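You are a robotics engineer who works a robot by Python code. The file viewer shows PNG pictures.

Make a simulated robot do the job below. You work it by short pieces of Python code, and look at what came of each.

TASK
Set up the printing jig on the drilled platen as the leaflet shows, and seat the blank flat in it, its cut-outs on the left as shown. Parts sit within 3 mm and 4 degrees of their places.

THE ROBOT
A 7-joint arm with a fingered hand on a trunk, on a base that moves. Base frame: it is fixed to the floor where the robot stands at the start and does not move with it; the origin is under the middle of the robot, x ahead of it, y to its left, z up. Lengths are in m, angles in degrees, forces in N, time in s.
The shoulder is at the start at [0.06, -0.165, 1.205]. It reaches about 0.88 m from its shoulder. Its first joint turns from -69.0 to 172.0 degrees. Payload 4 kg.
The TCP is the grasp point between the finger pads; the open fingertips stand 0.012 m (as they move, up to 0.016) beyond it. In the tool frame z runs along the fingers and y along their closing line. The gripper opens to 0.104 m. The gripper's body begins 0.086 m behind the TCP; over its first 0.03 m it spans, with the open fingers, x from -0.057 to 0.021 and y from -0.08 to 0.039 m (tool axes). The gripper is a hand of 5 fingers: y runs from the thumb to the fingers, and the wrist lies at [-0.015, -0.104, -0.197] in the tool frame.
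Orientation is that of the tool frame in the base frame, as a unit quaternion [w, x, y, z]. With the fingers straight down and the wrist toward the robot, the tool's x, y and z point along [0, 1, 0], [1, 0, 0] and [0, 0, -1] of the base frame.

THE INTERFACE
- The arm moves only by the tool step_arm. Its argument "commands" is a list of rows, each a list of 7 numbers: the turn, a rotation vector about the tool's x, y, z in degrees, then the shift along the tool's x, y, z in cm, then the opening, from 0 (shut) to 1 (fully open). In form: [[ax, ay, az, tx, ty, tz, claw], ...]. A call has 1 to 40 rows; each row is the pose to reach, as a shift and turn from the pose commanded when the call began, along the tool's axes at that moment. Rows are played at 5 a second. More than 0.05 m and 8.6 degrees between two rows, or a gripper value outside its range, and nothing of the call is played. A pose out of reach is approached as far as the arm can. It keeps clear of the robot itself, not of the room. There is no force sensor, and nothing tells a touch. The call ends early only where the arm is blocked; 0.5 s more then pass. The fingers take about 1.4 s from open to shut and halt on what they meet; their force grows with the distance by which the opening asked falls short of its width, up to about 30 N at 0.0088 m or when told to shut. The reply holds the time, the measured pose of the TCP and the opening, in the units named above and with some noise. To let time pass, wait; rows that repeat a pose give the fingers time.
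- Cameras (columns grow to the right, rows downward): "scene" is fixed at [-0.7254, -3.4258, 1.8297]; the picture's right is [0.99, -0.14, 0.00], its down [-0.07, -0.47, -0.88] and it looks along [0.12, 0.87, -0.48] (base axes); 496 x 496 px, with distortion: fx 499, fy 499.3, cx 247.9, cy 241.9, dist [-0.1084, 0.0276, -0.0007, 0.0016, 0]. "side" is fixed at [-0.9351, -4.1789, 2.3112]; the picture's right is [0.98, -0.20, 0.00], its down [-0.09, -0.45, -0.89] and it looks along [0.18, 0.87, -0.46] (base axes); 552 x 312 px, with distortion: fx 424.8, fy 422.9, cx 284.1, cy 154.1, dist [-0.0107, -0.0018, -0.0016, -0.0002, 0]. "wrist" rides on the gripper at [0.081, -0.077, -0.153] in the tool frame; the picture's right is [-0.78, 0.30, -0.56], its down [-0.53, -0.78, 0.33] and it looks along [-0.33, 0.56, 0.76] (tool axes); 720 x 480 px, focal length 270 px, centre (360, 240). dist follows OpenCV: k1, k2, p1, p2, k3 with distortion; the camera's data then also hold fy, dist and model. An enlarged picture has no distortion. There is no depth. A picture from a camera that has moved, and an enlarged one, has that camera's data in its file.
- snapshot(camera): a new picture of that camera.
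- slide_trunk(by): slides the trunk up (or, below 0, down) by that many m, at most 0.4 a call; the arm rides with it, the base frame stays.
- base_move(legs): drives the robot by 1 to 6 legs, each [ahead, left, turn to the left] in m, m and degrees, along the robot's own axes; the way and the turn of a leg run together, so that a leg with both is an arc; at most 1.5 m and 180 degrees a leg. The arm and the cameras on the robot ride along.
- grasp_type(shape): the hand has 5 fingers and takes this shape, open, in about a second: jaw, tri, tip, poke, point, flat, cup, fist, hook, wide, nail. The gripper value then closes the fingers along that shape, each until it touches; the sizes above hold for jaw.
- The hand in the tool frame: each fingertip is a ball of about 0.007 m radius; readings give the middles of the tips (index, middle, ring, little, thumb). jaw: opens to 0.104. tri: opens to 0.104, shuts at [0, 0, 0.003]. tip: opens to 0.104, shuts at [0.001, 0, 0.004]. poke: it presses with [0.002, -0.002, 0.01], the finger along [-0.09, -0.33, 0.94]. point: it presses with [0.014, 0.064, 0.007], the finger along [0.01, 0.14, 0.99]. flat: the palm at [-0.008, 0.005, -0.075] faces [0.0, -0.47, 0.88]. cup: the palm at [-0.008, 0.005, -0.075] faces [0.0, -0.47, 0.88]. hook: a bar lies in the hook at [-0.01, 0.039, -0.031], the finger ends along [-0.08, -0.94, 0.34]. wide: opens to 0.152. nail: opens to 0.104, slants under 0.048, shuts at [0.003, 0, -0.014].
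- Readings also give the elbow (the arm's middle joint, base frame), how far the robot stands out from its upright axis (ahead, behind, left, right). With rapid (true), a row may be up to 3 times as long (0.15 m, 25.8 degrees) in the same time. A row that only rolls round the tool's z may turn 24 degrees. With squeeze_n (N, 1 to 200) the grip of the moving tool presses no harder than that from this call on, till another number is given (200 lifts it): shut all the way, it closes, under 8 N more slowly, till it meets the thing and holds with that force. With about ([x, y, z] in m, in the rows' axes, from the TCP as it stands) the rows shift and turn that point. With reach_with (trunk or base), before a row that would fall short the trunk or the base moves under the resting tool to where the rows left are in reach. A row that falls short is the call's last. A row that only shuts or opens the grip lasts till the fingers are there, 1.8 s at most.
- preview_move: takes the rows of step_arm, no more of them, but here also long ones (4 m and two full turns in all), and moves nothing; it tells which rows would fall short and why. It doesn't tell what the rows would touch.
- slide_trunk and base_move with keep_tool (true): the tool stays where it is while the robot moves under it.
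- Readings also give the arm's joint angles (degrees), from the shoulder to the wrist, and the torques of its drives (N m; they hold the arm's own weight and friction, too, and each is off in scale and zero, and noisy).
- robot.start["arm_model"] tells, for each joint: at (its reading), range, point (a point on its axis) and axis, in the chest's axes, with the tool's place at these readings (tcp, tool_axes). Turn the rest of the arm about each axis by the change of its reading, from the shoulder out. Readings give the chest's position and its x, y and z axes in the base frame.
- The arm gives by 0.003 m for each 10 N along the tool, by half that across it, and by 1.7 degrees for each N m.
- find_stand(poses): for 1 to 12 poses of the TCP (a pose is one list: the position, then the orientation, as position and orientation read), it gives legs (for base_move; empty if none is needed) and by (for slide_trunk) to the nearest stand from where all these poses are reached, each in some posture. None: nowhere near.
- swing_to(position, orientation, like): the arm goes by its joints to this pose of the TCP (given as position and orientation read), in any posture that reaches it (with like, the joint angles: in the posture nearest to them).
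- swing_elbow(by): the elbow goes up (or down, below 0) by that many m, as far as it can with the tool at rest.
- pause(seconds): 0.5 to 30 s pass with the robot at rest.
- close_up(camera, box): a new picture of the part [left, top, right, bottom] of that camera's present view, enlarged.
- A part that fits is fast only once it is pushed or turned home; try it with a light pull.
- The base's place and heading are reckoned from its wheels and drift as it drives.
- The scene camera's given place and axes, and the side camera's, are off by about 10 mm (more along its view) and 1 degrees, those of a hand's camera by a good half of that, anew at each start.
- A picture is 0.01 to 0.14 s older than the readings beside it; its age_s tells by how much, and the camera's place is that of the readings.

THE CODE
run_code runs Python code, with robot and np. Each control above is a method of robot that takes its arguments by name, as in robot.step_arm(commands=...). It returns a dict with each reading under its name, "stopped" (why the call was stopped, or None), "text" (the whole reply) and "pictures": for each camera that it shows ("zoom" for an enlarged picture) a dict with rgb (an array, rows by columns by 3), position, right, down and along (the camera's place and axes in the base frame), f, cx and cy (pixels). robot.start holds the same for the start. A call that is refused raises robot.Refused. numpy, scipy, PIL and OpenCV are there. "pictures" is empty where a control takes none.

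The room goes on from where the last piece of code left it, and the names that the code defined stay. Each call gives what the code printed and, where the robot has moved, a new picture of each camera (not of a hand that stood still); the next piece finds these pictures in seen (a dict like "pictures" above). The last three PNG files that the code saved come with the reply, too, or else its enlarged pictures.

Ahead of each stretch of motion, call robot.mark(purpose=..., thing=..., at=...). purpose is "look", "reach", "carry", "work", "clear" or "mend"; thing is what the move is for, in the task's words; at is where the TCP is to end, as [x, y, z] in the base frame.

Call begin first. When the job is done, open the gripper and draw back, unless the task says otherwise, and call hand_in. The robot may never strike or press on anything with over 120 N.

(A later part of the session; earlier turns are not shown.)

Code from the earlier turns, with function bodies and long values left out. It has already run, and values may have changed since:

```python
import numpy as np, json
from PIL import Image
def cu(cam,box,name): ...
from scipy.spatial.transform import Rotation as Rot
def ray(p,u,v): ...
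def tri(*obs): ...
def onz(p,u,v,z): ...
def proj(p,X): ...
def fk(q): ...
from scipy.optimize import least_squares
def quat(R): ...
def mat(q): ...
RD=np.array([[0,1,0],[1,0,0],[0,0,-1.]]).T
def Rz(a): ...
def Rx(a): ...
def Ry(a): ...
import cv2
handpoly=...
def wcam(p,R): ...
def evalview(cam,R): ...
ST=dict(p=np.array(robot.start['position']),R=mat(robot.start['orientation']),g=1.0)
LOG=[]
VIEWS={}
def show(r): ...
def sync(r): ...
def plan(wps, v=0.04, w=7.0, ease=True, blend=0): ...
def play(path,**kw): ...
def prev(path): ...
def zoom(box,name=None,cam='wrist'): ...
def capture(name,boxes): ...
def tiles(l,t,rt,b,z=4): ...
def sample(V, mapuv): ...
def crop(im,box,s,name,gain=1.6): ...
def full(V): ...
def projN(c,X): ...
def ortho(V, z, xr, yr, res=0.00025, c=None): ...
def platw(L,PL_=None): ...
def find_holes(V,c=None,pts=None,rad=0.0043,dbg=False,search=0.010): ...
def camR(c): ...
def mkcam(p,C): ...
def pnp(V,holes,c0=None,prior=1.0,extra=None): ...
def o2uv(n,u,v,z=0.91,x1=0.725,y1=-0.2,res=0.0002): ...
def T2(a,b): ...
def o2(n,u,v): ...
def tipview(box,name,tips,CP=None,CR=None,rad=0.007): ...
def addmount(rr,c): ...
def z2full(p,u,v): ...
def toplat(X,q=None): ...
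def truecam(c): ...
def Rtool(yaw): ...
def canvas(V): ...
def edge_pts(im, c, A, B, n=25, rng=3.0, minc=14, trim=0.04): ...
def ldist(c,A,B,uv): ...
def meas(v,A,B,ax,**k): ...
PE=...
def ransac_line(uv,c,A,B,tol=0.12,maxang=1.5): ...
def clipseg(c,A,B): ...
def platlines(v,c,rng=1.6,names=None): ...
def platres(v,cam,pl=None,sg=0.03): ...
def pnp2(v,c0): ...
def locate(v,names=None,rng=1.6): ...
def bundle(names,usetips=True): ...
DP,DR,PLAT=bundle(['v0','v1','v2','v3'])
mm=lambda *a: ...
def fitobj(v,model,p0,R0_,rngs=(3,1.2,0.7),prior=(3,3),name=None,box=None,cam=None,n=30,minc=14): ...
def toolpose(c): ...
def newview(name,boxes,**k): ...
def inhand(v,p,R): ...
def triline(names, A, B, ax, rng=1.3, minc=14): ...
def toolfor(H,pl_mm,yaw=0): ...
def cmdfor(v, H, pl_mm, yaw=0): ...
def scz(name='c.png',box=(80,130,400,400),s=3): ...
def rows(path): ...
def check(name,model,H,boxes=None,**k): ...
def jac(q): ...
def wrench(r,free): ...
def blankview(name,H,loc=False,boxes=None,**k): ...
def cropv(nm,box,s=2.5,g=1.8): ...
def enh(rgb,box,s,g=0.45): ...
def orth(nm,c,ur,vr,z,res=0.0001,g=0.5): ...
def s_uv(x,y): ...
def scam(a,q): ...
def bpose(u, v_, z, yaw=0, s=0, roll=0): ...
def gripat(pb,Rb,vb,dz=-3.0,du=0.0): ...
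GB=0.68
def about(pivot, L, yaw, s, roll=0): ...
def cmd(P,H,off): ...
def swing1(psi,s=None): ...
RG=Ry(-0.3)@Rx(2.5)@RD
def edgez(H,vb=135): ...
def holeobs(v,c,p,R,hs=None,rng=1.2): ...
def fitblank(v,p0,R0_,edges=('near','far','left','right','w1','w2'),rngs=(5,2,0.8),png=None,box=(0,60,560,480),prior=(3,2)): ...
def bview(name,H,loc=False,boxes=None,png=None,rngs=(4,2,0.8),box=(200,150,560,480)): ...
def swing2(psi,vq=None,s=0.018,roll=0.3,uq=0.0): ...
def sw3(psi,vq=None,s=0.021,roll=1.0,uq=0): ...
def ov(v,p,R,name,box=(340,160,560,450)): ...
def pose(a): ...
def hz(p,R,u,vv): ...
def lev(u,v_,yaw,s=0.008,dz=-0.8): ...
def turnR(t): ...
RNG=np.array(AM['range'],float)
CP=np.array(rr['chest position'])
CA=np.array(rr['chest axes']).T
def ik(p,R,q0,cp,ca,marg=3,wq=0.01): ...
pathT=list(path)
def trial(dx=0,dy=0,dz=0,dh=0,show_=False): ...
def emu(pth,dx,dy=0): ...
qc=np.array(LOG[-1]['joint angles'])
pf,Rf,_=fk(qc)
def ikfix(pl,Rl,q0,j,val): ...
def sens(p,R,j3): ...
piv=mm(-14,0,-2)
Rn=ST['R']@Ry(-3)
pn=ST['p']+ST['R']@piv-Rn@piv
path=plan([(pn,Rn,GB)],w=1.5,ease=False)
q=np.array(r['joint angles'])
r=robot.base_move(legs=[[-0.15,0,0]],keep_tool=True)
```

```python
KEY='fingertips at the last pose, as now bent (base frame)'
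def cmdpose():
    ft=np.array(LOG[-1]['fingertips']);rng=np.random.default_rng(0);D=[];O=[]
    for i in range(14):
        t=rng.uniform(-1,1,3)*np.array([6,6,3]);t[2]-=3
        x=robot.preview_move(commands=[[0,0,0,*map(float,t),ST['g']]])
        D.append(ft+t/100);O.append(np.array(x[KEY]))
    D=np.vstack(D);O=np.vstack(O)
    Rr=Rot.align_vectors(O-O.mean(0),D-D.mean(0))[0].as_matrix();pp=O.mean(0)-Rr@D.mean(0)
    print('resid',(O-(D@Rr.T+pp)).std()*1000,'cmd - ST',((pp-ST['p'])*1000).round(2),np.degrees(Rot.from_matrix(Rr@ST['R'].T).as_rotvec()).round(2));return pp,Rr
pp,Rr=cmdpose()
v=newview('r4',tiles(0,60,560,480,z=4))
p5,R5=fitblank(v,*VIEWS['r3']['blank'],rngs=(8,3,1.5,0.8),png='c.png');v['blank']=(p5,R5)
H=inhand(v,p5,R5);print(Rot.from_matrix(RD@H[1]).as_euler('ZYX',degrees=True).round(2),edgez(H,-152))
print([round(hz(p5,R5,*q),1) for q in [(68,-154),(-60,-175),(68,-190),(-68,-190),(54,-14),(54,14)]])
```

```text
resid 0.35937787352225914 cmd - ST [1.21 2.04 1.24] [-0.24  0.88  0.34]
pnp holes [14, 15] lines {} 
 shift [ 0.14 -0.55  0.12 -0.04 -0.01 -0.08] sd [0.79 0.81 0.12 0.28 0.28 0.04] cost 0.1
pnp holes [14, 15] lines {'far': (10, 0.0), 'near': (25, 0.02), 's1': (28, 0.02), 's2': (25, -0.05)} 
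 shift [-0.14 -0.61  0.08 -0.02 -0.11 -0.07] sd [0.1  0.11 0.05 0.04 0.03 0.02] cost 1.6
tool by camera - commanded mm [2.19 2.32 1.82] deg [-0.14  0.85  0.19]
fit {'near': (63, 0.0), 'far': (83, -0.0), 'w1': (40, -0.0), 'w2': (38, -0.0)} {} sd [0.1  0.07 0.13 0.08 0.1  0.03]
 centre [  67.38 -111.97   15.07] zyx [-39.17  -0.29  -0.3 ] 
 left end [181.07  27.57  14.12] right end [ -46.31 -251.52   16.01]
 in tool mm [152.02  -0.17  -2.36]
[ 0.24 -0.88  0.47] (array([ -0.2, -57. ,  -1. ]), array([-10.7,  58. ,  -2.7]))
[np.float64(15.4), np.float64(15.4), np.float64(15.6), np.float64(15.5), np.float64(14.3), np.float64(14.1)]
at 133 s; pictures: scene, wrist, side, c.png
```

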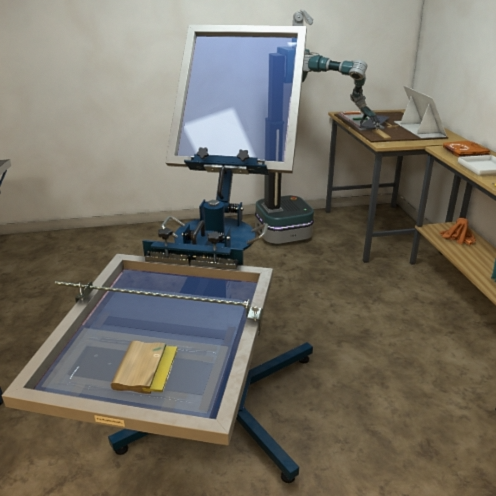

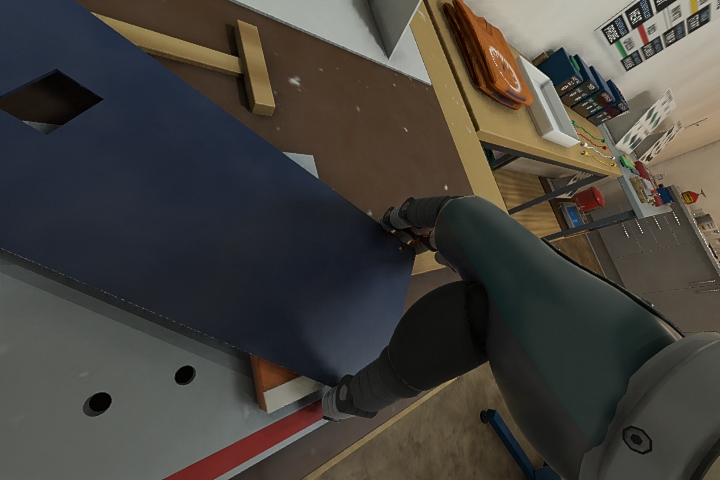

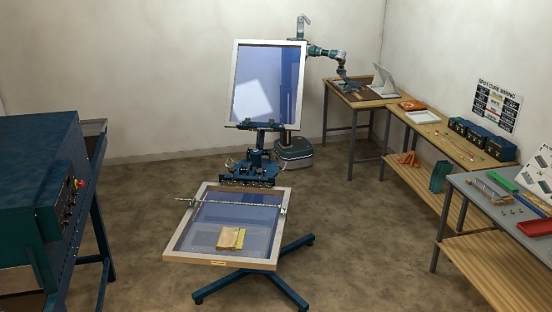

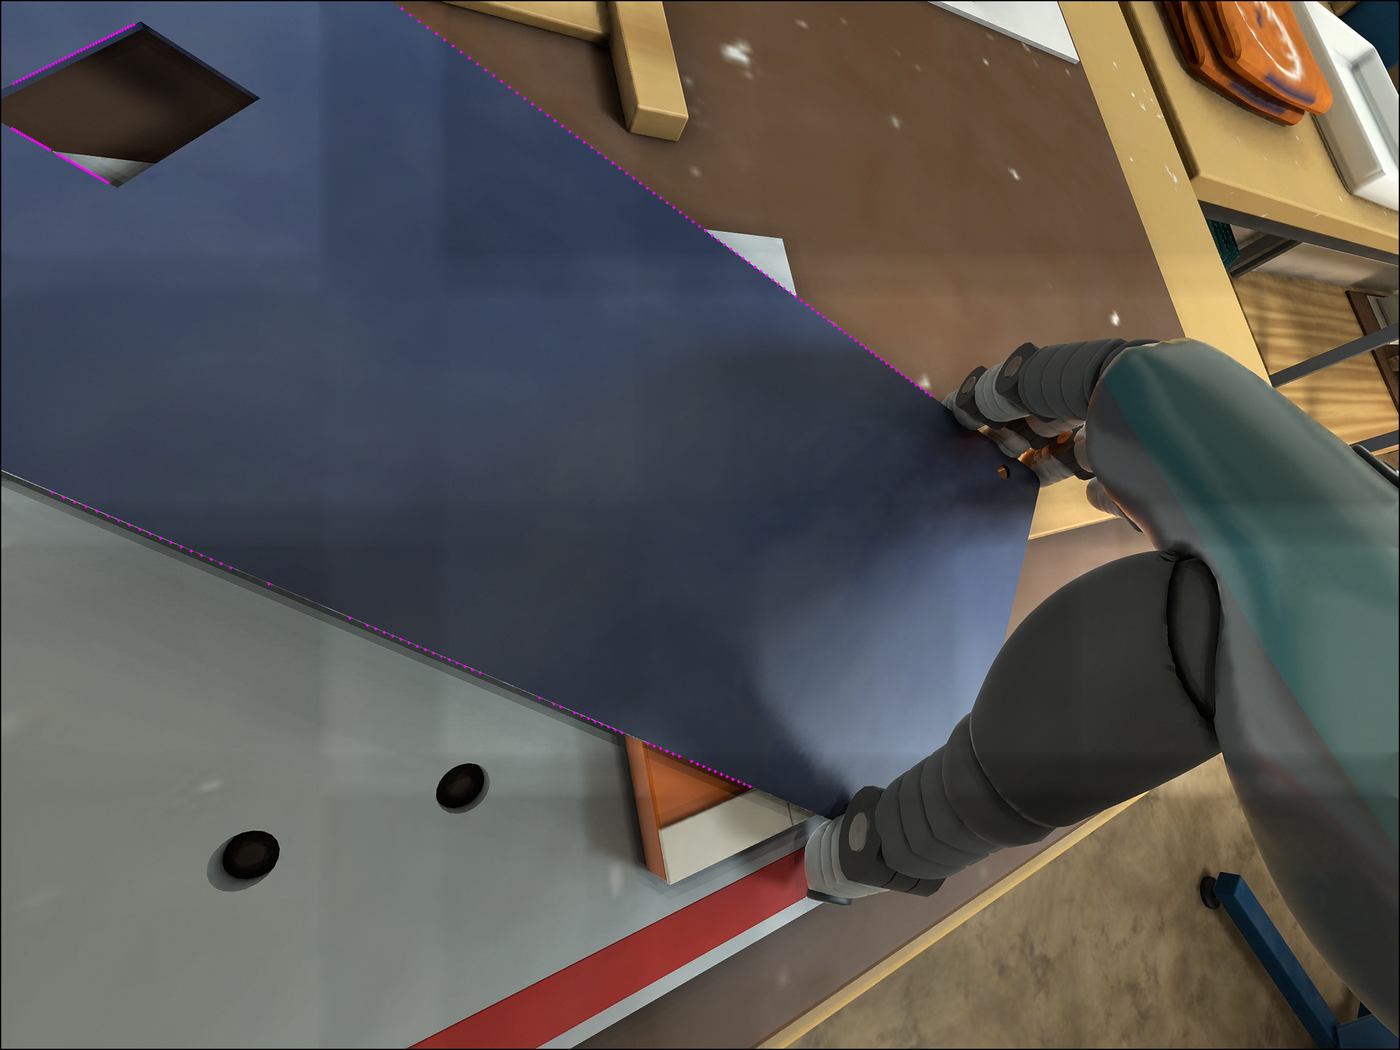

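```python
ST['p'],ST['R']=pp,Rr
HR=H;OFF3=mm(1.0,0.3,0.2)
C0=np.array([67.4,-112.0]);Y0=39.2
def turnR(t):
    ang=Y0*t;c_,s_=np.cos(np.radians(ang)),np.sin(np.radians(ang))
    Pv=np.array([-10,-170.]);return Pv+np.array([[c_,-s_],[s_,c_]])@(C0-Pv),-Y0+ang
end,_=turnR(1);dT=np.array([0,-60.])-end
wt=np.array([0.05,0.25,0.5,0.8]+[1]*10+[0.7,0.3]);ts=np.cumsum(wt)/wt.sum()
path=[]
for t in ts:
    ctr,yaw=turnR(t);k=np.clip((t-0.3)/0.7,0,1);k=k*k*(3-2*k)*0.5+0.5*k
    ctr=ctr+dT*k
    P=lev(ctr[0],ctr[1],yaw,s=0.009 if t<0.5 else 0.009*(1.5-t),dz=-1.1 if t<0.5 else -1.1+1.4*(t-0.5));p,R=cmd(P,HR,OFF3);path.append((p,R,GB))
print((toplat(ST['p'])*1000).round(1),[(toplat(a[0])*1000).round(1).tolist() for a in path[:3]+path[-1:]])
t=robot.preview_move(commands=rows(path));print(t['text'])
if 'every row is in reach' in t['text']:
    robot.mark(purpose='carry',thing='blank',at=[float(x) for x in path[-1][0]])
    r=play(path)
    v=newview('r5',tiles(0,0,560,480,z=4))
    tp,tR=v['tool']
    p5,R5=fitblank(v,tp+tR@HR[0],tR@HR[1],rngs=(10,4,1.5,0.8),png='c.png',box=(0,0,560,480));v['blank']=(p5,R5)
    H=inhand(v,p5,R5);print(Rot.from_matrix(RD@H[1]).as_euler('ZYX',degrees=True).round(2),edgez(H,-152))
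    q,_=zoom([345,100,427,160],None,'scene');im=q['rgb'];Image.fromarray(im).resize((im.shape[1]*2,im.shape[0]*2),Image.LANCZOS).save('b.png')
```

```text
[ -30.  -229.8   14.2] [[-29.9, -229.8, 12.7], [-29.1, -230.1, 12.7], [-27.5, -230.5, 12.7], [-1.5, -212.3, 13.7]]
every row is in reach
fingertips at the last pose, as now bent (base frame): [[0.701, -0.177, 0.896], [0.7, -0.195, 0.893], [0.702, -0.211, 0.898], [0.696, -0.226, 0.915], [0.575, -0.187, 0.898]]
{'stopped': None, 'clock': 136.2, 'position': [0.6394, -0.1845, 0.8981], 'orientation': [-0.008, 0.701, 0.713, -0.006], 'gripper_width': 0.11, 'joint angles': [83.4, 59.9, -123.1, 104.0, -152.1, 43.5, -88.9], 'joint torques': [11.56, 0.35, 5.1, 1.21, -0.52, -0.22, -0.21], 'elbow': [0.3927, -0.409, 1.2919], 'robot x, y, heading': [0.0719, -0.0062, 9.9], 'chest position': [0.0781, -0.0105, 1.3251]}
err mm [1.3 0.5 1.2] deg [ 0.38  0.27 -0.82]
Traceback (most recent call last):
  File "code25", line 45, in locate
    v['lines']=platlines(v,c1,rng,names);v['cam']=pnp2(v,c);return v['cam']
                                                  ~~~~^^^^^
  File "code25", line 38, in pnp2
    s=least_squares(lambda a:np.r_[platres(v,cam(a)),a[:3]/2,a[3:]/0.3],np.zeros(6),loss='soft_l1')
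  File "code25", line 38, in <lambda>
    s=least_squares(lambda a:np.r_[platres(v,cam(a)),a[:3]/2,a[3:]/0.3],np.zeros(6),loss='soft_l1')
                                   ~~~~~~~^^^^^^^^^^
  File "code25", line 34, in platres
    return np.concatenate(res)
           ~~~~~~~~~~~~~~^^^^^
ValueError: need at least one array to concatenate
at 136 s; pictures: scene, wrist, side, 843_zoom.png, 844_zoom.png, 845_zoom.png
```

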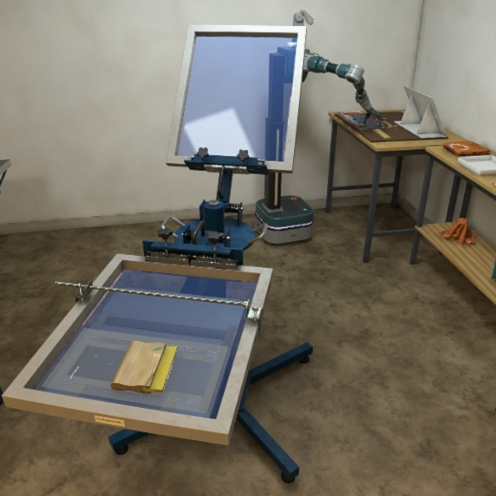

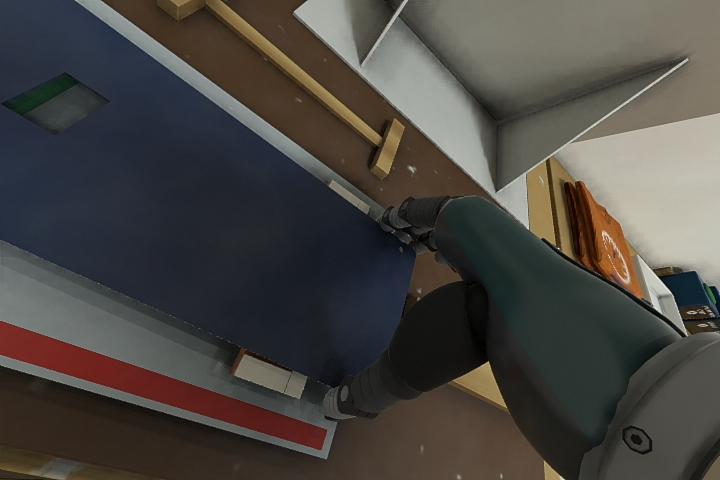

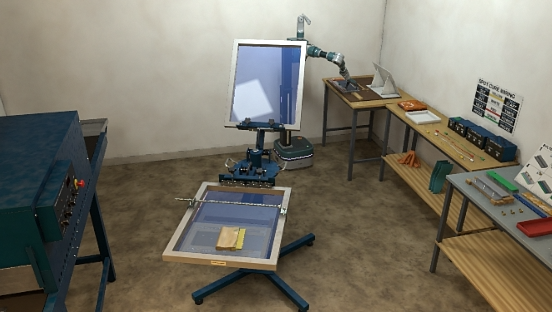

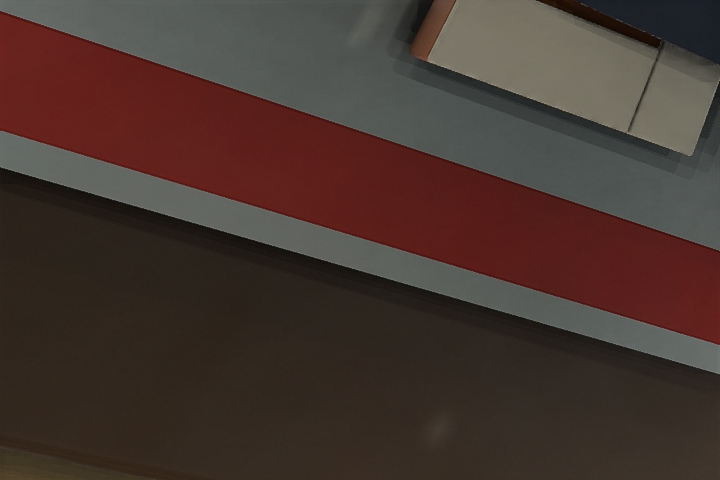

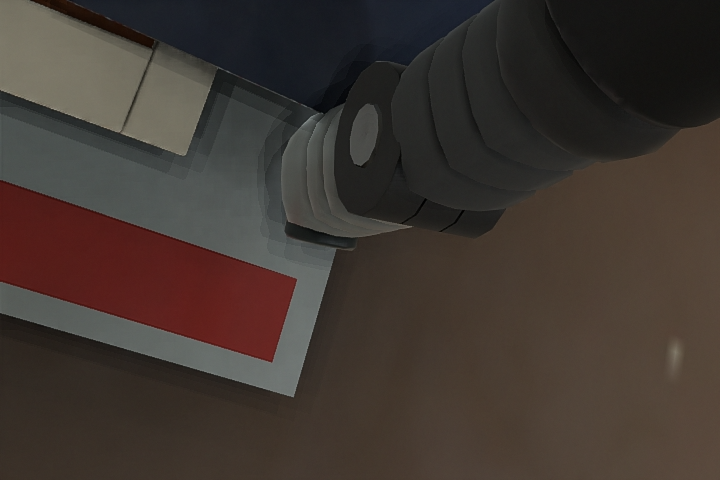

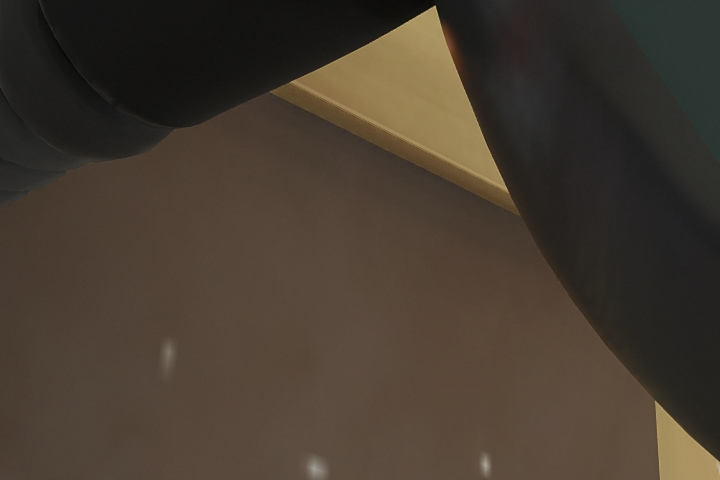

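```python
print(PE)
def locate2(v,c=None):
    c=c or truecam(full(v['tiles']));v['holes']=find_holes(v['tiles'],c)
    c1=c
    for rng in (5,2,1.2):
        out={}
        for k,(A,B) in PE.items():
            sg=clipseg(c1,platw(np.array(A)),platw(np.array(B)))
            if sg is None: continue
            L=np.linalg.norm(projN(c1,sg[0])-projN(c1,sg[1]))
            uv=edge_pts(v['im'],c1,*sg,n=80,rng=rng,minc=14,trim=0.02)
            uv=np.array([q for q in uv if cv2.pointPolygonTest(handpoly,(float(q[0]),float(q[1])),True)<-1]).reshape(-1,2)
            uv=ransac_line(uv,c1,*sg)
            if len(uv)>=8: out[k]=(toplat(sg[0]),toplat(sg[1]),uv)
        v['lines']=out;c1=pnp2(v,c)
    v['cam']=c1;v['tool']=toolpose(c1);tp,tR=v['tool']
    print('tool by camera - commanded mm',((tp-ST['p'])*1000).round(2),'deg',np.degrees(Rot.from_matrix(tR@ST['R'].T).as_rotvec()).round(2))
v=VIEWS['r5'];locate2(v)
tp,tR=v['tool']
p5,R5=fitblank(v,tp+tR@HR[0],tR@HR[1],rngs=(10,4,1.5,0.8),png='c.png',box=(0,0,560,480));v['blank']=(p5,R5)
H=inhand(v,p5,R5);print(Rot.from_matrix(RD@H[1]).as_euler('ZYX',degrees=True).round(2),edgez(H,-152))
q,_=zoom([345,100,427,160],None,'scene');im=q['rgb'];Image.fromarray(im).resize((im.shape[1]*2,im.shape[0]*2),Image.LANCZOS).save('b.png')
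zoom([220,330,320,400],'a.png')
```

```text
{'far': ((0.09, -0.225, 0), (0.09, 0.225, 0)), 'near': ((-0.09, -0.225, 0), (-0.09, 0.225, 0)), 'left': ((-0.09, 0.225, 0), (0.09, 0.225, 0)), 'right': ((-0.09, -0.225, 0), (0.09, -0.225, 0)), 's1': ((-0.077, -0.22, 0), (-0.077, 0.22, 0)), 's2': ((-0.087, -0.22, 0), (-0.087, 0.22, 0))}
pnp holes [] lines {'far': (77, -0.0), 'near': (80, -0.01), 's1': (80, -0.0), 's2': (80, 0.02)} 
 shift [ 1.01  0.03  0.57  0.1  -0.1  -0.09] sd [0.31 2.   0.23 0.04 0.09 0.01] cost 0.5
pnp holes [] lines {'far': (77, -0.0), 'near': (80, -0.01), 's1': (80, -0.0), 's2': (80, 0.01)} 
 shift [ 1.01  0.03  0.57  0.1  -0.1  -0.09] sd [0.31 2.   0.23 0.04 0.09 0.01] cost 0.5
pnp holes [] lines {'far': (77, -0.0), 'near': (80, -0.01), 's1': (80, -0.0), 's2': (80, 0.02)} 
 shift [ 1.01  0.03  0.57  0.1  -0.1  -0.09] sd [0.31 2.   0.23 0.04 0.09 0.01] cost 0.5
tool by camera - commanded mm [ 0.83 -0.62  1.55] deg [ 0.27  0.1  -0.78]
fit {'near': (67, 0.01), 'far': (101, 0.01), 'w1': (40, 0.0), 'w2': (40, -0.01)} {} sd [0.05 0.12 0.14 0.07 0.1  0.04]
 centre [  4.81 -60.2   13.98] zyx [-1.8  -0.31 -0.53] 
 left end [ 10.47 119.7   12.32] right end [  -0.85 -240.11   15.64]
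 in tool mm [152.8    2.82   1.37]
[-0.78 -1.29 -0.57] (array([  1.6, -56.8,   0.3]), array([-11. ,  58. ,  -2.3]))
at 136 s; pictures: c.png, b.png, a.png
```

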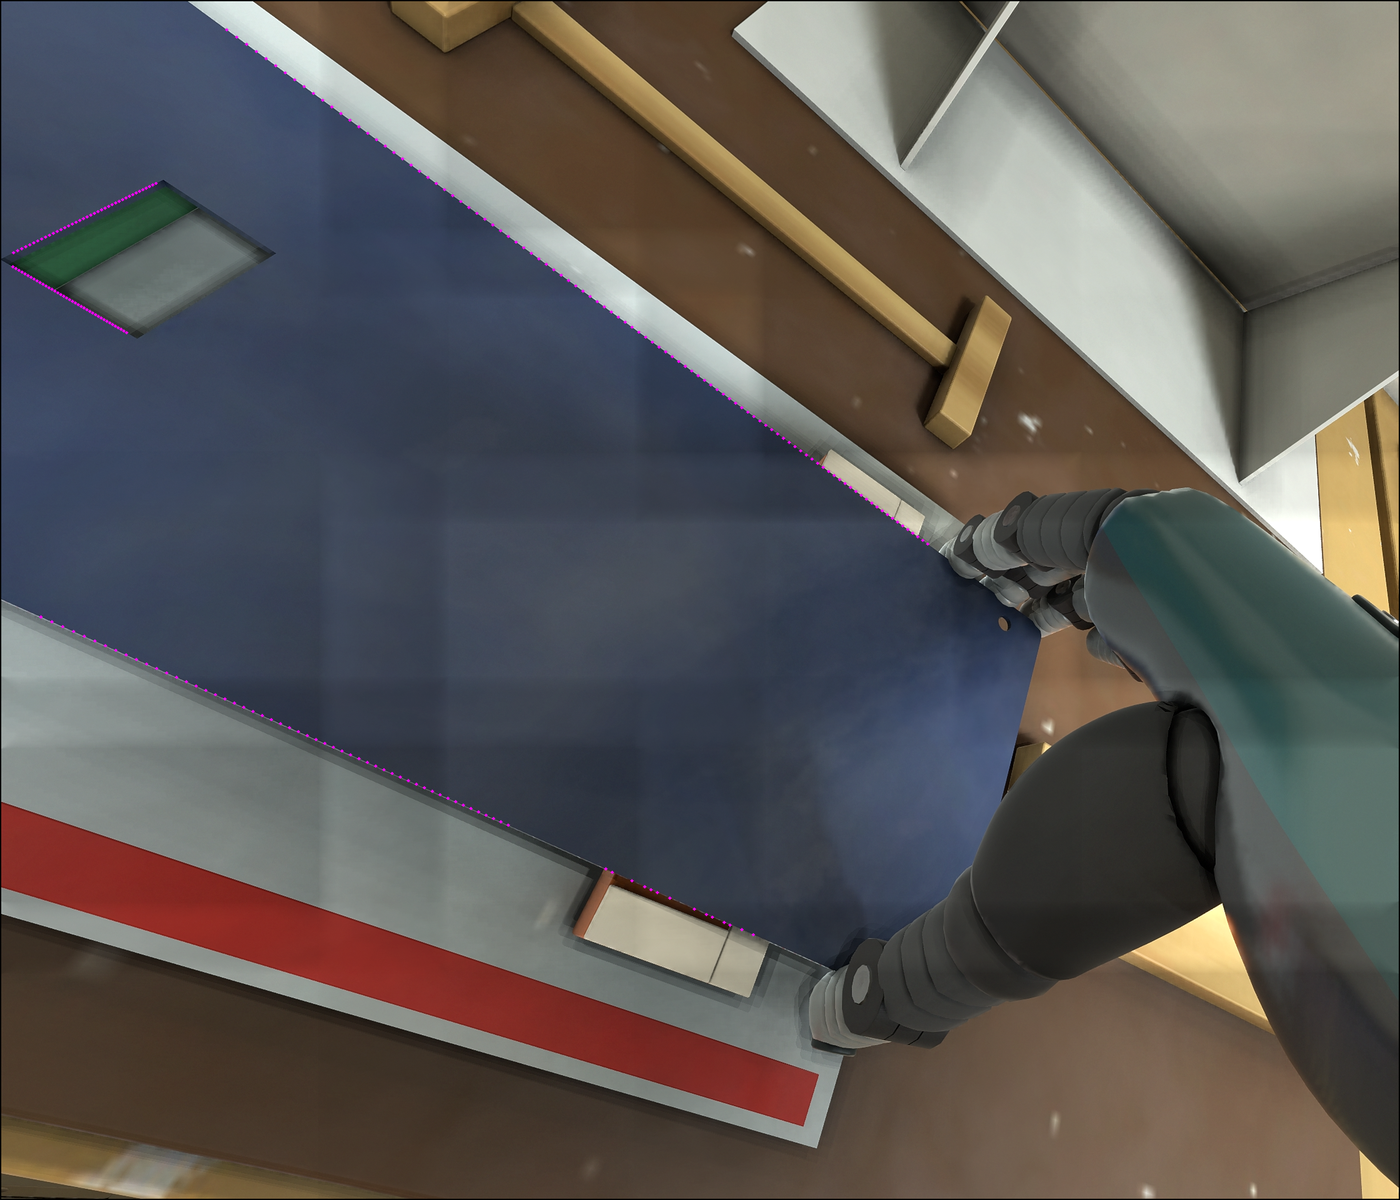

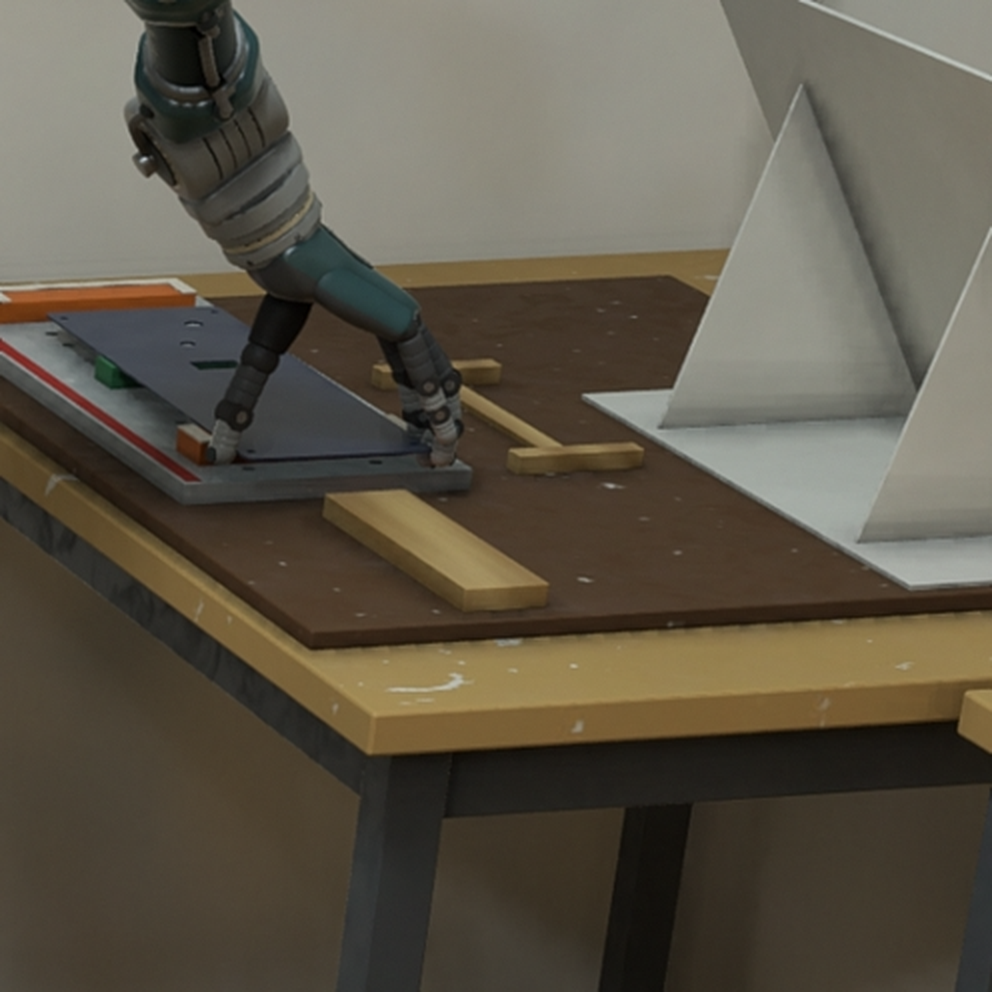

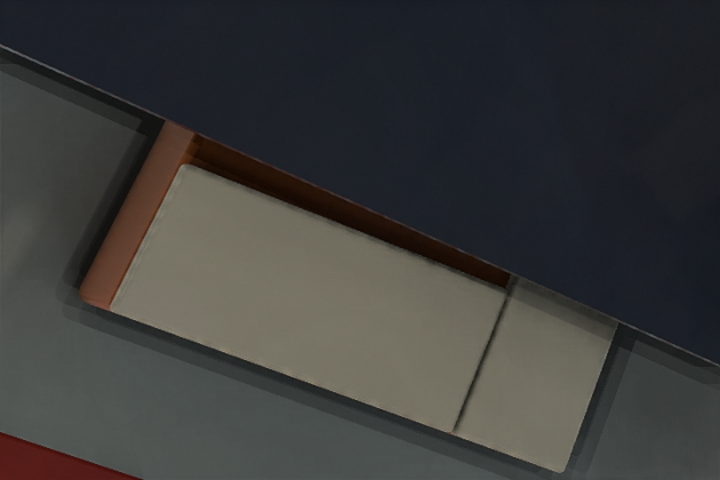

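```python
def turnabout(pv,ang,d=(0,0,0)):
    P=platw(mm(pv[0],pv[1],14));Rr=Rz(ang)
    return P+Rr@(ST['p']-P)+Rz(PLAT[3])@mm(*d),Rr@ST['R']
p,R=turnabout((0,-213),1.8,(0,1.5,0))
r=play(plan([(p,R,GB)],w=0.7,ease=False))
def rview(name,H,box=(0,0,560,480),vb=-152,png='c.png'):
    V=capture(name,tiles(*box,z=4));v=VIEWS[name];v['im']=canvas(V);locate2(v);tp,tR=v['tool']
    p5,R5=fitblank(v,tp+tR@H[0],tR@H[1],rngs=(6,3,1.5,0.8),png=png,box=box);v['blank']=(p5,R5)
    H=inhand(v,p5,R5);print(Rot.from_matrix(RD@H[1]).as_euler('ZYX',degrees=True).round(2),edgez(H,vb));return v,H
v,H=rview('r6',H,png=None)
zoom([220,330,320,400],'a.png');zoom([320,170,390,220],'b.png')
```

```text
{'stopped': None, 'clock': 137.0, 'position': [0.6397, -0.1843, 0.8985], 'orientation': [-0.006, 0.689, 0.724, -0.008], 'gripper_width': 0.1088, 'joint angles': [80.7, 60.9, -119.4, 103.7, -151.3, 43.2, -93.1], 'joint torques': [10.59, 1.13, 4.46, 1.69, -0.38, -0.3, -0.32], 'elbow': [0.3873, -0.4112, 1.2885], 'robot x, y, heading': [0.0719, -0.0062, 9.9], 'chest position': [0.0781, -0.0105, 1.3254]}
err mm [ 1.7 -0.7  1.6] deg [ 0.07  0.27 -0.75]
pnp holes [] lines {'far': (76, 0.0), 'near': (80, -0.01), 's1': (80, -0.01), 's2': (80, 0.02)} 
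 shift [ 0.94  0.03  1.61  0.12  0.01 -0.06] sd [0.31 2.   0.23 0.04 0.09 0.01] cost 0.8
pnp holes [] lines {'far': (76, 0.0), 'near': (80, -0.01), 's1': (80, -0.01), 's2': (80, 0.02)} 
 shift [ 0.94  0.03  1.61  0.12  0.01 -0.06] sd [0.31 2.   0.23 0.04 0.09 0.01] cost 0.8
pnp holes [] lines {'far': (76, 0.0), 'near': (80, -0.01), 's1': (80, -0.01), 's2': (80, 0.02)} 
 shift [ 0.94  0.03  1.61  0.12  0.01 -0.06] sd [0.31 2.   0.23 0.04 0.09 0.01] cost 0.8
tool by camera - commanded mm [ 1.22 -1.9   1.81] deg [ 0.08  0.29 -0.87]
fit {'near': (68, 0.01), 'far': (101, 0.01), 'w1': (40, 0.0), 'w2': (40, -0.01)} {} sd [0.04 0.12 0.13 0.06 0.1  0.03]
 centre [  2.79 -59.79  14.08] zyx [-0.77 -0.25 -0.45] 
 left end [  5.21 120.18  12.65] right end [   0.38 -239.77   15.5 ]
 in tool mm [152.94   5.03   1.02]
[-1.46 -1.4  -0.31] (array([  2.5, -56.3,   0.8]), array([-11.5,  58.3,  -2.1]))
at 137 s; pictures: scene, wrist, side, a.png, b.png
```

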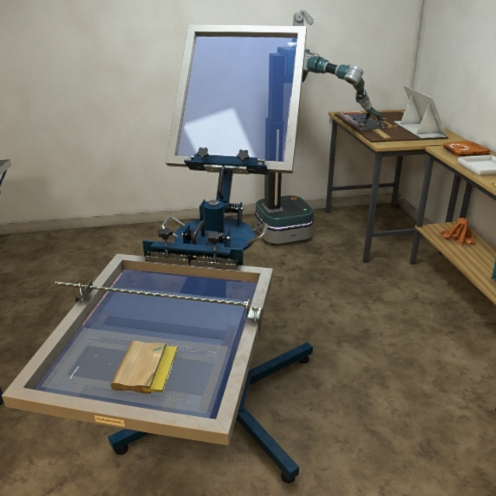

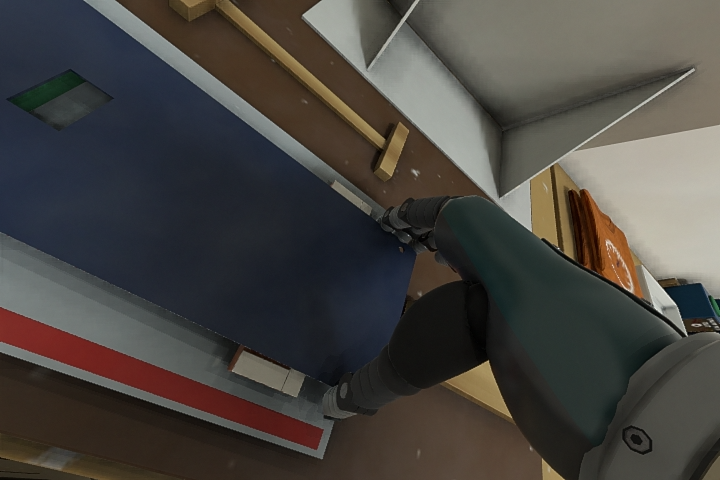

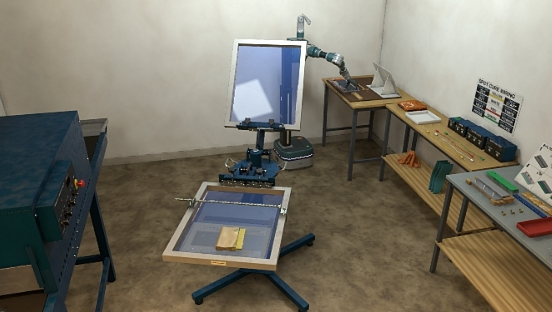

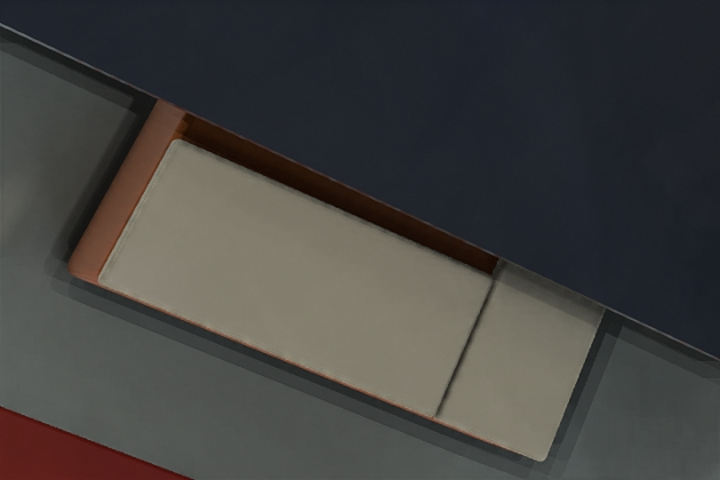

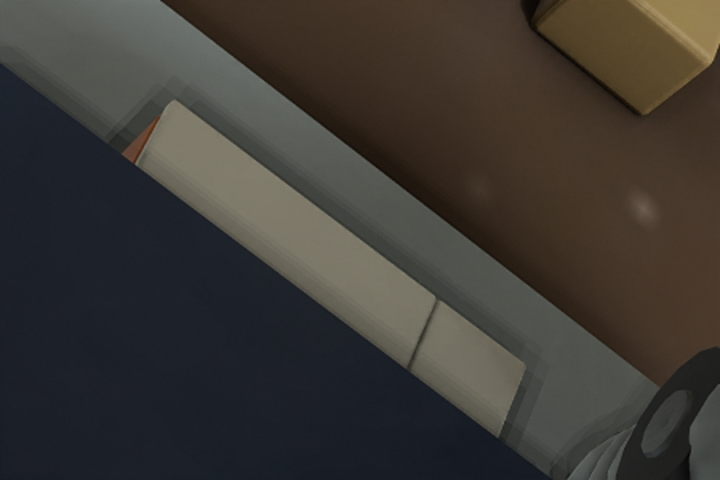

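```python
p,R=turnabout((0,-185),1.1,(-1.3,0.5,-0.2))
r=play(plan([(p,R,GB)],w=0.6,ease=False))
v,H=rview('r7',H,png=None)
pb,Rb=v['blank'];print('u at nest',(toplat(pb+Rb@mm(0,-121,0))*1000).round(2))
zoom([220,330,320,400],'a.png');zoom([320,170,390,220],'b.png')
```

```text
{'stopped': None, 'clock': 137.9, 'position': [0.638, -0.1837, 0.8986], 'orientation': [-0.005, 0.681, 0.732, -0.007], 'gripper_width': 0.1088, 'joint angles': [80.7, 61.1, -119.5, 103.8, -151.7, 42.2, -93.9], 'joint torques': [9.74, 1.4, 4.99, 1.97, -0.36, -0.3, -0.26], 'elbow': [0.3829, -0.4139, 1.284], 'robot x, y, heading': [0.0719, -0.0062, 9.9], 'chest position': [0.0782, -0.0104, 1.3254]}
err mm [ 0.8 -0.6  1.9] deg [ 0.08  0.11 -0.55]
pnp holes [] lines {'far': (76, 0.0), 'near': (80, -0.02), 's1': (80, -0.01), 's2': (80, 0.03)} 
 shift [ 0.5   0.02  1.2   0.11 -0.05  0.09] sd [0.3  2.   0.24 0.04 0.09 0.01] cost 0.6
pnp holes [] lines {'far': (75, 0.0), 'near': (80, -0.02), 's1': (80, -0.01), 's2': (80, 0.03)} 
 shift [ 0.51  0.02  1.21  0.11 -0.05  0.09] sd [0.3  2.   0.24 0.04 0.09 0.01] cost 0.6
pnp holes [] lines {'far': (75, 0.0), 'near': (80, -0.02), 's1': (80, -0.01), 's2': (80, 0.03)} 
 shift [ 0.51  0.02  1.21  0.11 -0.05  0.09] sd [0.3  2.   0.24 0.04 0.09 0.01] cost 0.6
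tool by camera - commanded mm [ 1.5  -0.98  1.85] deg [ 0.12  0.14 -0.65]
fit {'near': (69, 0.01), 'far': (101, 0.01), 'w1': (40, 0.0), 'w2': (39, -0.01)} {} sd [0.04 0.12 0.14 0.06 0.1  0.03]
 centre [ -0.89 -58.38  14.01] zyx [ 0.47 -0.14 -0.44] 
 left end [ -2.35 121.61  12.62] right end [   0.57 -238.37   15.39]
 in tool mm [152.92   5.37   1.02]
[-1.55 -1.14 -0.33] (array([  2.5, -56.2,   0.5]), array([-11.6,  58.4,  -1.9]))
u at nest [ 9.0000e-02 -1.7937e+02  1.4940e+01]
at 138 s; pictures: scene, wrist, side, a.png, b.png
```

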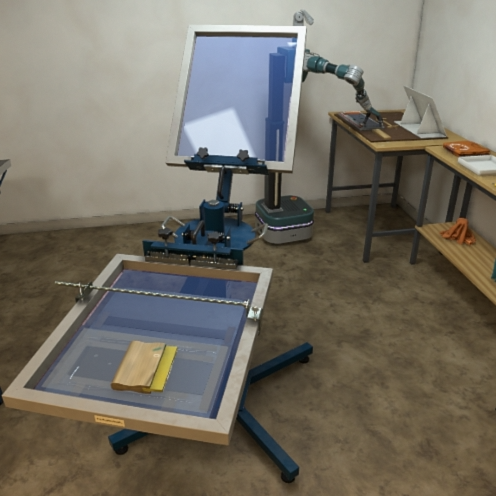

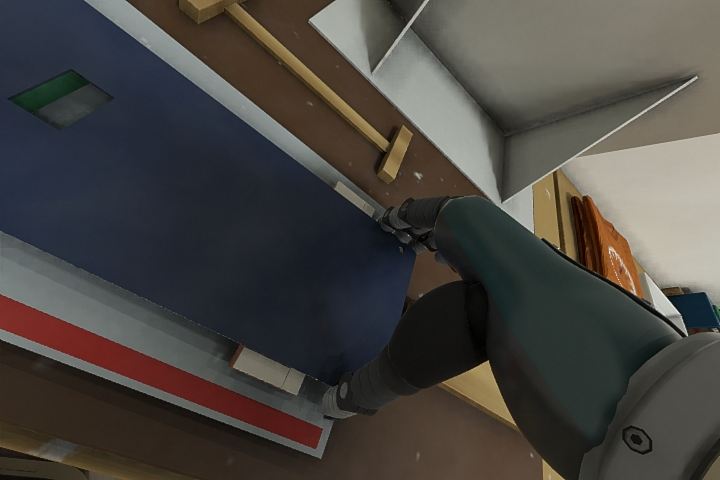

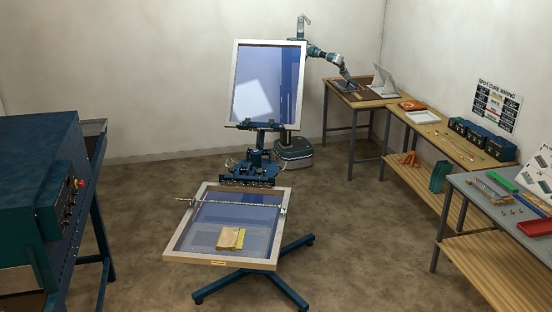

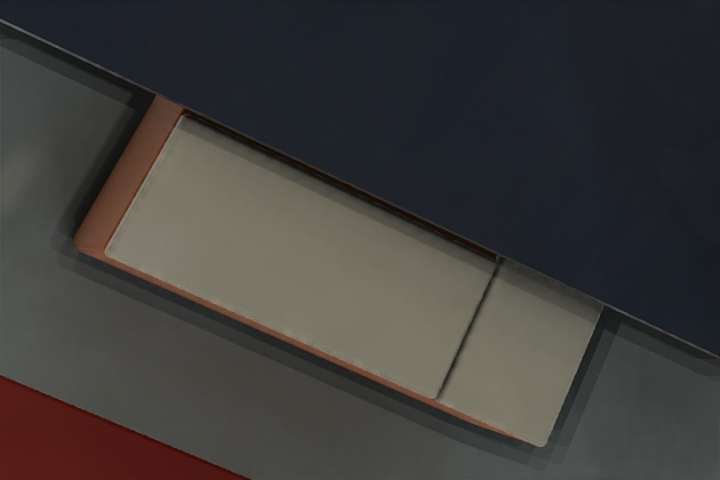

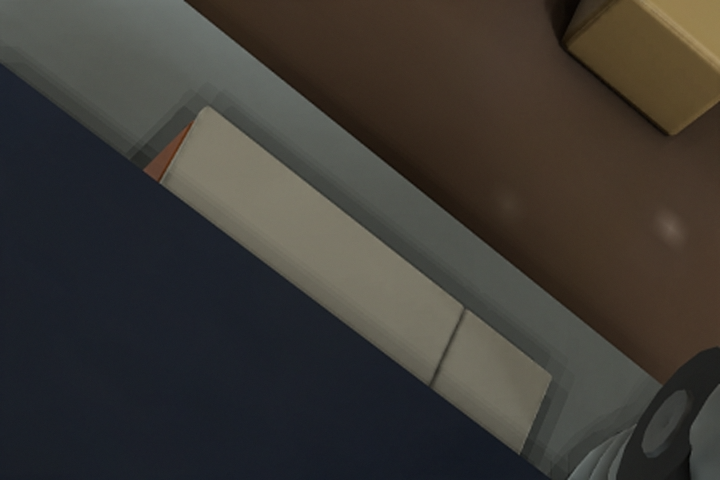

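```python
PBL=(pb+mm(0,0,0.4),Rb)
RG2=RG@Rx(-1.0)
def grip2(P,vb,dz): return P[0]+P[1]@mm(0,vb,dz),P[1]@RG2
pg,Rg=grip2(PBL,135,-2.7)
ft=np.array(LOG[-1]['fingertips']);print('tips at grip',[(toplat(pg+Rg@f)*1000).round(1) for f in ft])
OFF4=mm(0.8,-0.5,0.5)
ph=pg+mm(0,0,20)-OFF4
p0=ST['p']
robot.mark(purpose='clear',thing='blank',at=[float(x) for x in p0+mm(0,0,20)])
r=play([(p0,ST['R'],0.82)])
path=plan([(p0+mm(0,1,19),ST['R'],0.82,0.012),(p0+mm(0,25,25),ST['R'],0.82,0.025),(ph+mm(0,-40,7),Rg,0.82),(ph,Rg,0.82,0.025)],v=0.04)
print([(toplat(a[0])*1000).round(0).tolist() for a in path])
t=robot.preview_move(commands=rows(path));print(t['text'])
if 'every row is in reach' in t['text']:
    robot.mark(purpose='reach',thing='blank',at=[float(x) for x in pg])
    r=play(path)
    V=capture('l1',tiles(0,120,560,480,z=4));v=VIEWS['l1'];v['im']=canvas(V);locate2(v)
    p6,R6=fitblank(v,*PBL,rngs=(6,3,1.5,0.8),png='c.png',box=(0,120,560,480));v['blank']=(p6,R6)
```

```text
tips at grip [array([61.6, 82.7, 11.8]), array([58.8, 65.1,  8.7]), array([61.5, 50.5, 12.8]), array([53.8, 33.5, 29.4]), array([-65.4,  76.9,   8.7])]
{'stopped': None, 'clock': 139.2, 'position': [0.6387, -0.1828, 0.8972], 'orientation': [-0.004, 0.678, 0.735, -0.004], 'gripper_width': 0.1253, 'joint angles': [80.5, 61.2, -119.5, 103.8, -152.4, 41.9, -93.9], 'joint torques': [12.2, 1.62, 6.24, 1.15, -0.47, -0.05, 0.02], 'elbow': [0.382, -0.4117, 1.2863], 'robot x, y, heading': [0.0719, -0.0062, 9.9], 'chest position': [0.0779, -0.0106, 1.3254]}
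err mm [1.5 0.3 0.5] deg [ 0.26 -0.21 -0.07]
[[-2.0, -210.0, 18.0], [-2.0, -210.0, 26.0], [-2.0, -199.0, 35.0], [-2.0, -170.0, 38.0], [-2.0, -131.0, 38.0], [-3.0, -93.0, 38.0], [-3.0, -55.0, 38.0], [-4.0, -17.0, 37.0], [-4.0, 22.0, 37.0], [-4.0, 51.0, 35.0], [-3.0, 69.0, 32.0], [-3.0, 77.0, 30.0]]
every row is in reach
fingertips at the last pose, as now bent (base frame): [[0.696, 0.113, 0.92], [0.698, 0.096, 0.917], [0.698, 0.079, 0.92], [0.692, 0.064, 0.938], [0.557, 0.101, 0.916]]
{'stopped': None, 'clock': 142.2, 'position': [0.6267, 0.105, 0.9133], 'orientation': [-0.005, 0.691, 0.723, 0.021], 'gripper_width': 0.1253, 'joint angles': [76.0, 21.7, -109.9, 94.2, -148.2, 67.6, -76.9], 'joint torques': [15.72, 0.11, 6.44, 1.74, -0.82, 0.06, 0.03], 'elbow': [0.4871, -0.2101, 1.241], 'robot x, y, heading': [0.0719, -0.0062, 9.9], 'chest position': [0.0794, -0.007, 1.3264]}
err mm [ 0.1  0.8 -0. ] deg [0.01 0.09 0.11]
pnp holes [0, 2, 9, 11] lines {'far': (25, 0.03), 'near': (73, -0.03), 'left': (76, -0.02), 's1': (76, -0.03), 's2': (80, 0.03)} 
 shift [ 1.38  0.73 -0.69  0.04 -0.05 -0.06] sd [0.08 0.12 0.05 0.04 0.03 0.01] cost 1.9
pnp holes [0, 2, 9, 11] lines {'far': (25, 0.03), 'near': (80, -0.03), 'left': (79, -0.02), 's1': (76, -0.03), 's2': (80, 0.02)} 
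 shift [ 1.38  0.74 -0.69  0.04 -0.05 -0.06] sd [0.08 0.12 0.05 0.04 0.03 0.01] cost 1.7
pnp holes [0, 2, 9, 11] lines {'far': (25, 0.03), 'near': (80, -0.03), 'left': (79, -0.02), 's1': (76, -0.03), 's2': (80, 0.02)} 
 shift [ 1.38  0.74 -0.69  0.04 -0.05 -0.06] sd [0.08 0.12 0.05 0.04 0.03 0.01] cost 1.7
tool by camera - commanded mm [1.92 0.6  0.33] deg [-0.01  0.05  0.12]
fit {'near': (89, 0.04), 'far': (12, -0.03), 'left': (35, -0.02)} {'c1': [-0.01, 0.06], 'c2': [0.01, -0.12], 'big': [-0.06, -0.03]} sd [0.07 0.05 0.48 0.17 0.11 0.03]
 centre [ -1.24 -59.11  14.25] zyx [ 0.52 -0.07 -0.44] 
 left end [ -2.88 120.88  12.85] right end [   0.39 -239.1    15.64]
at 142 s; pictures: scene, wrist, side, c.png
```

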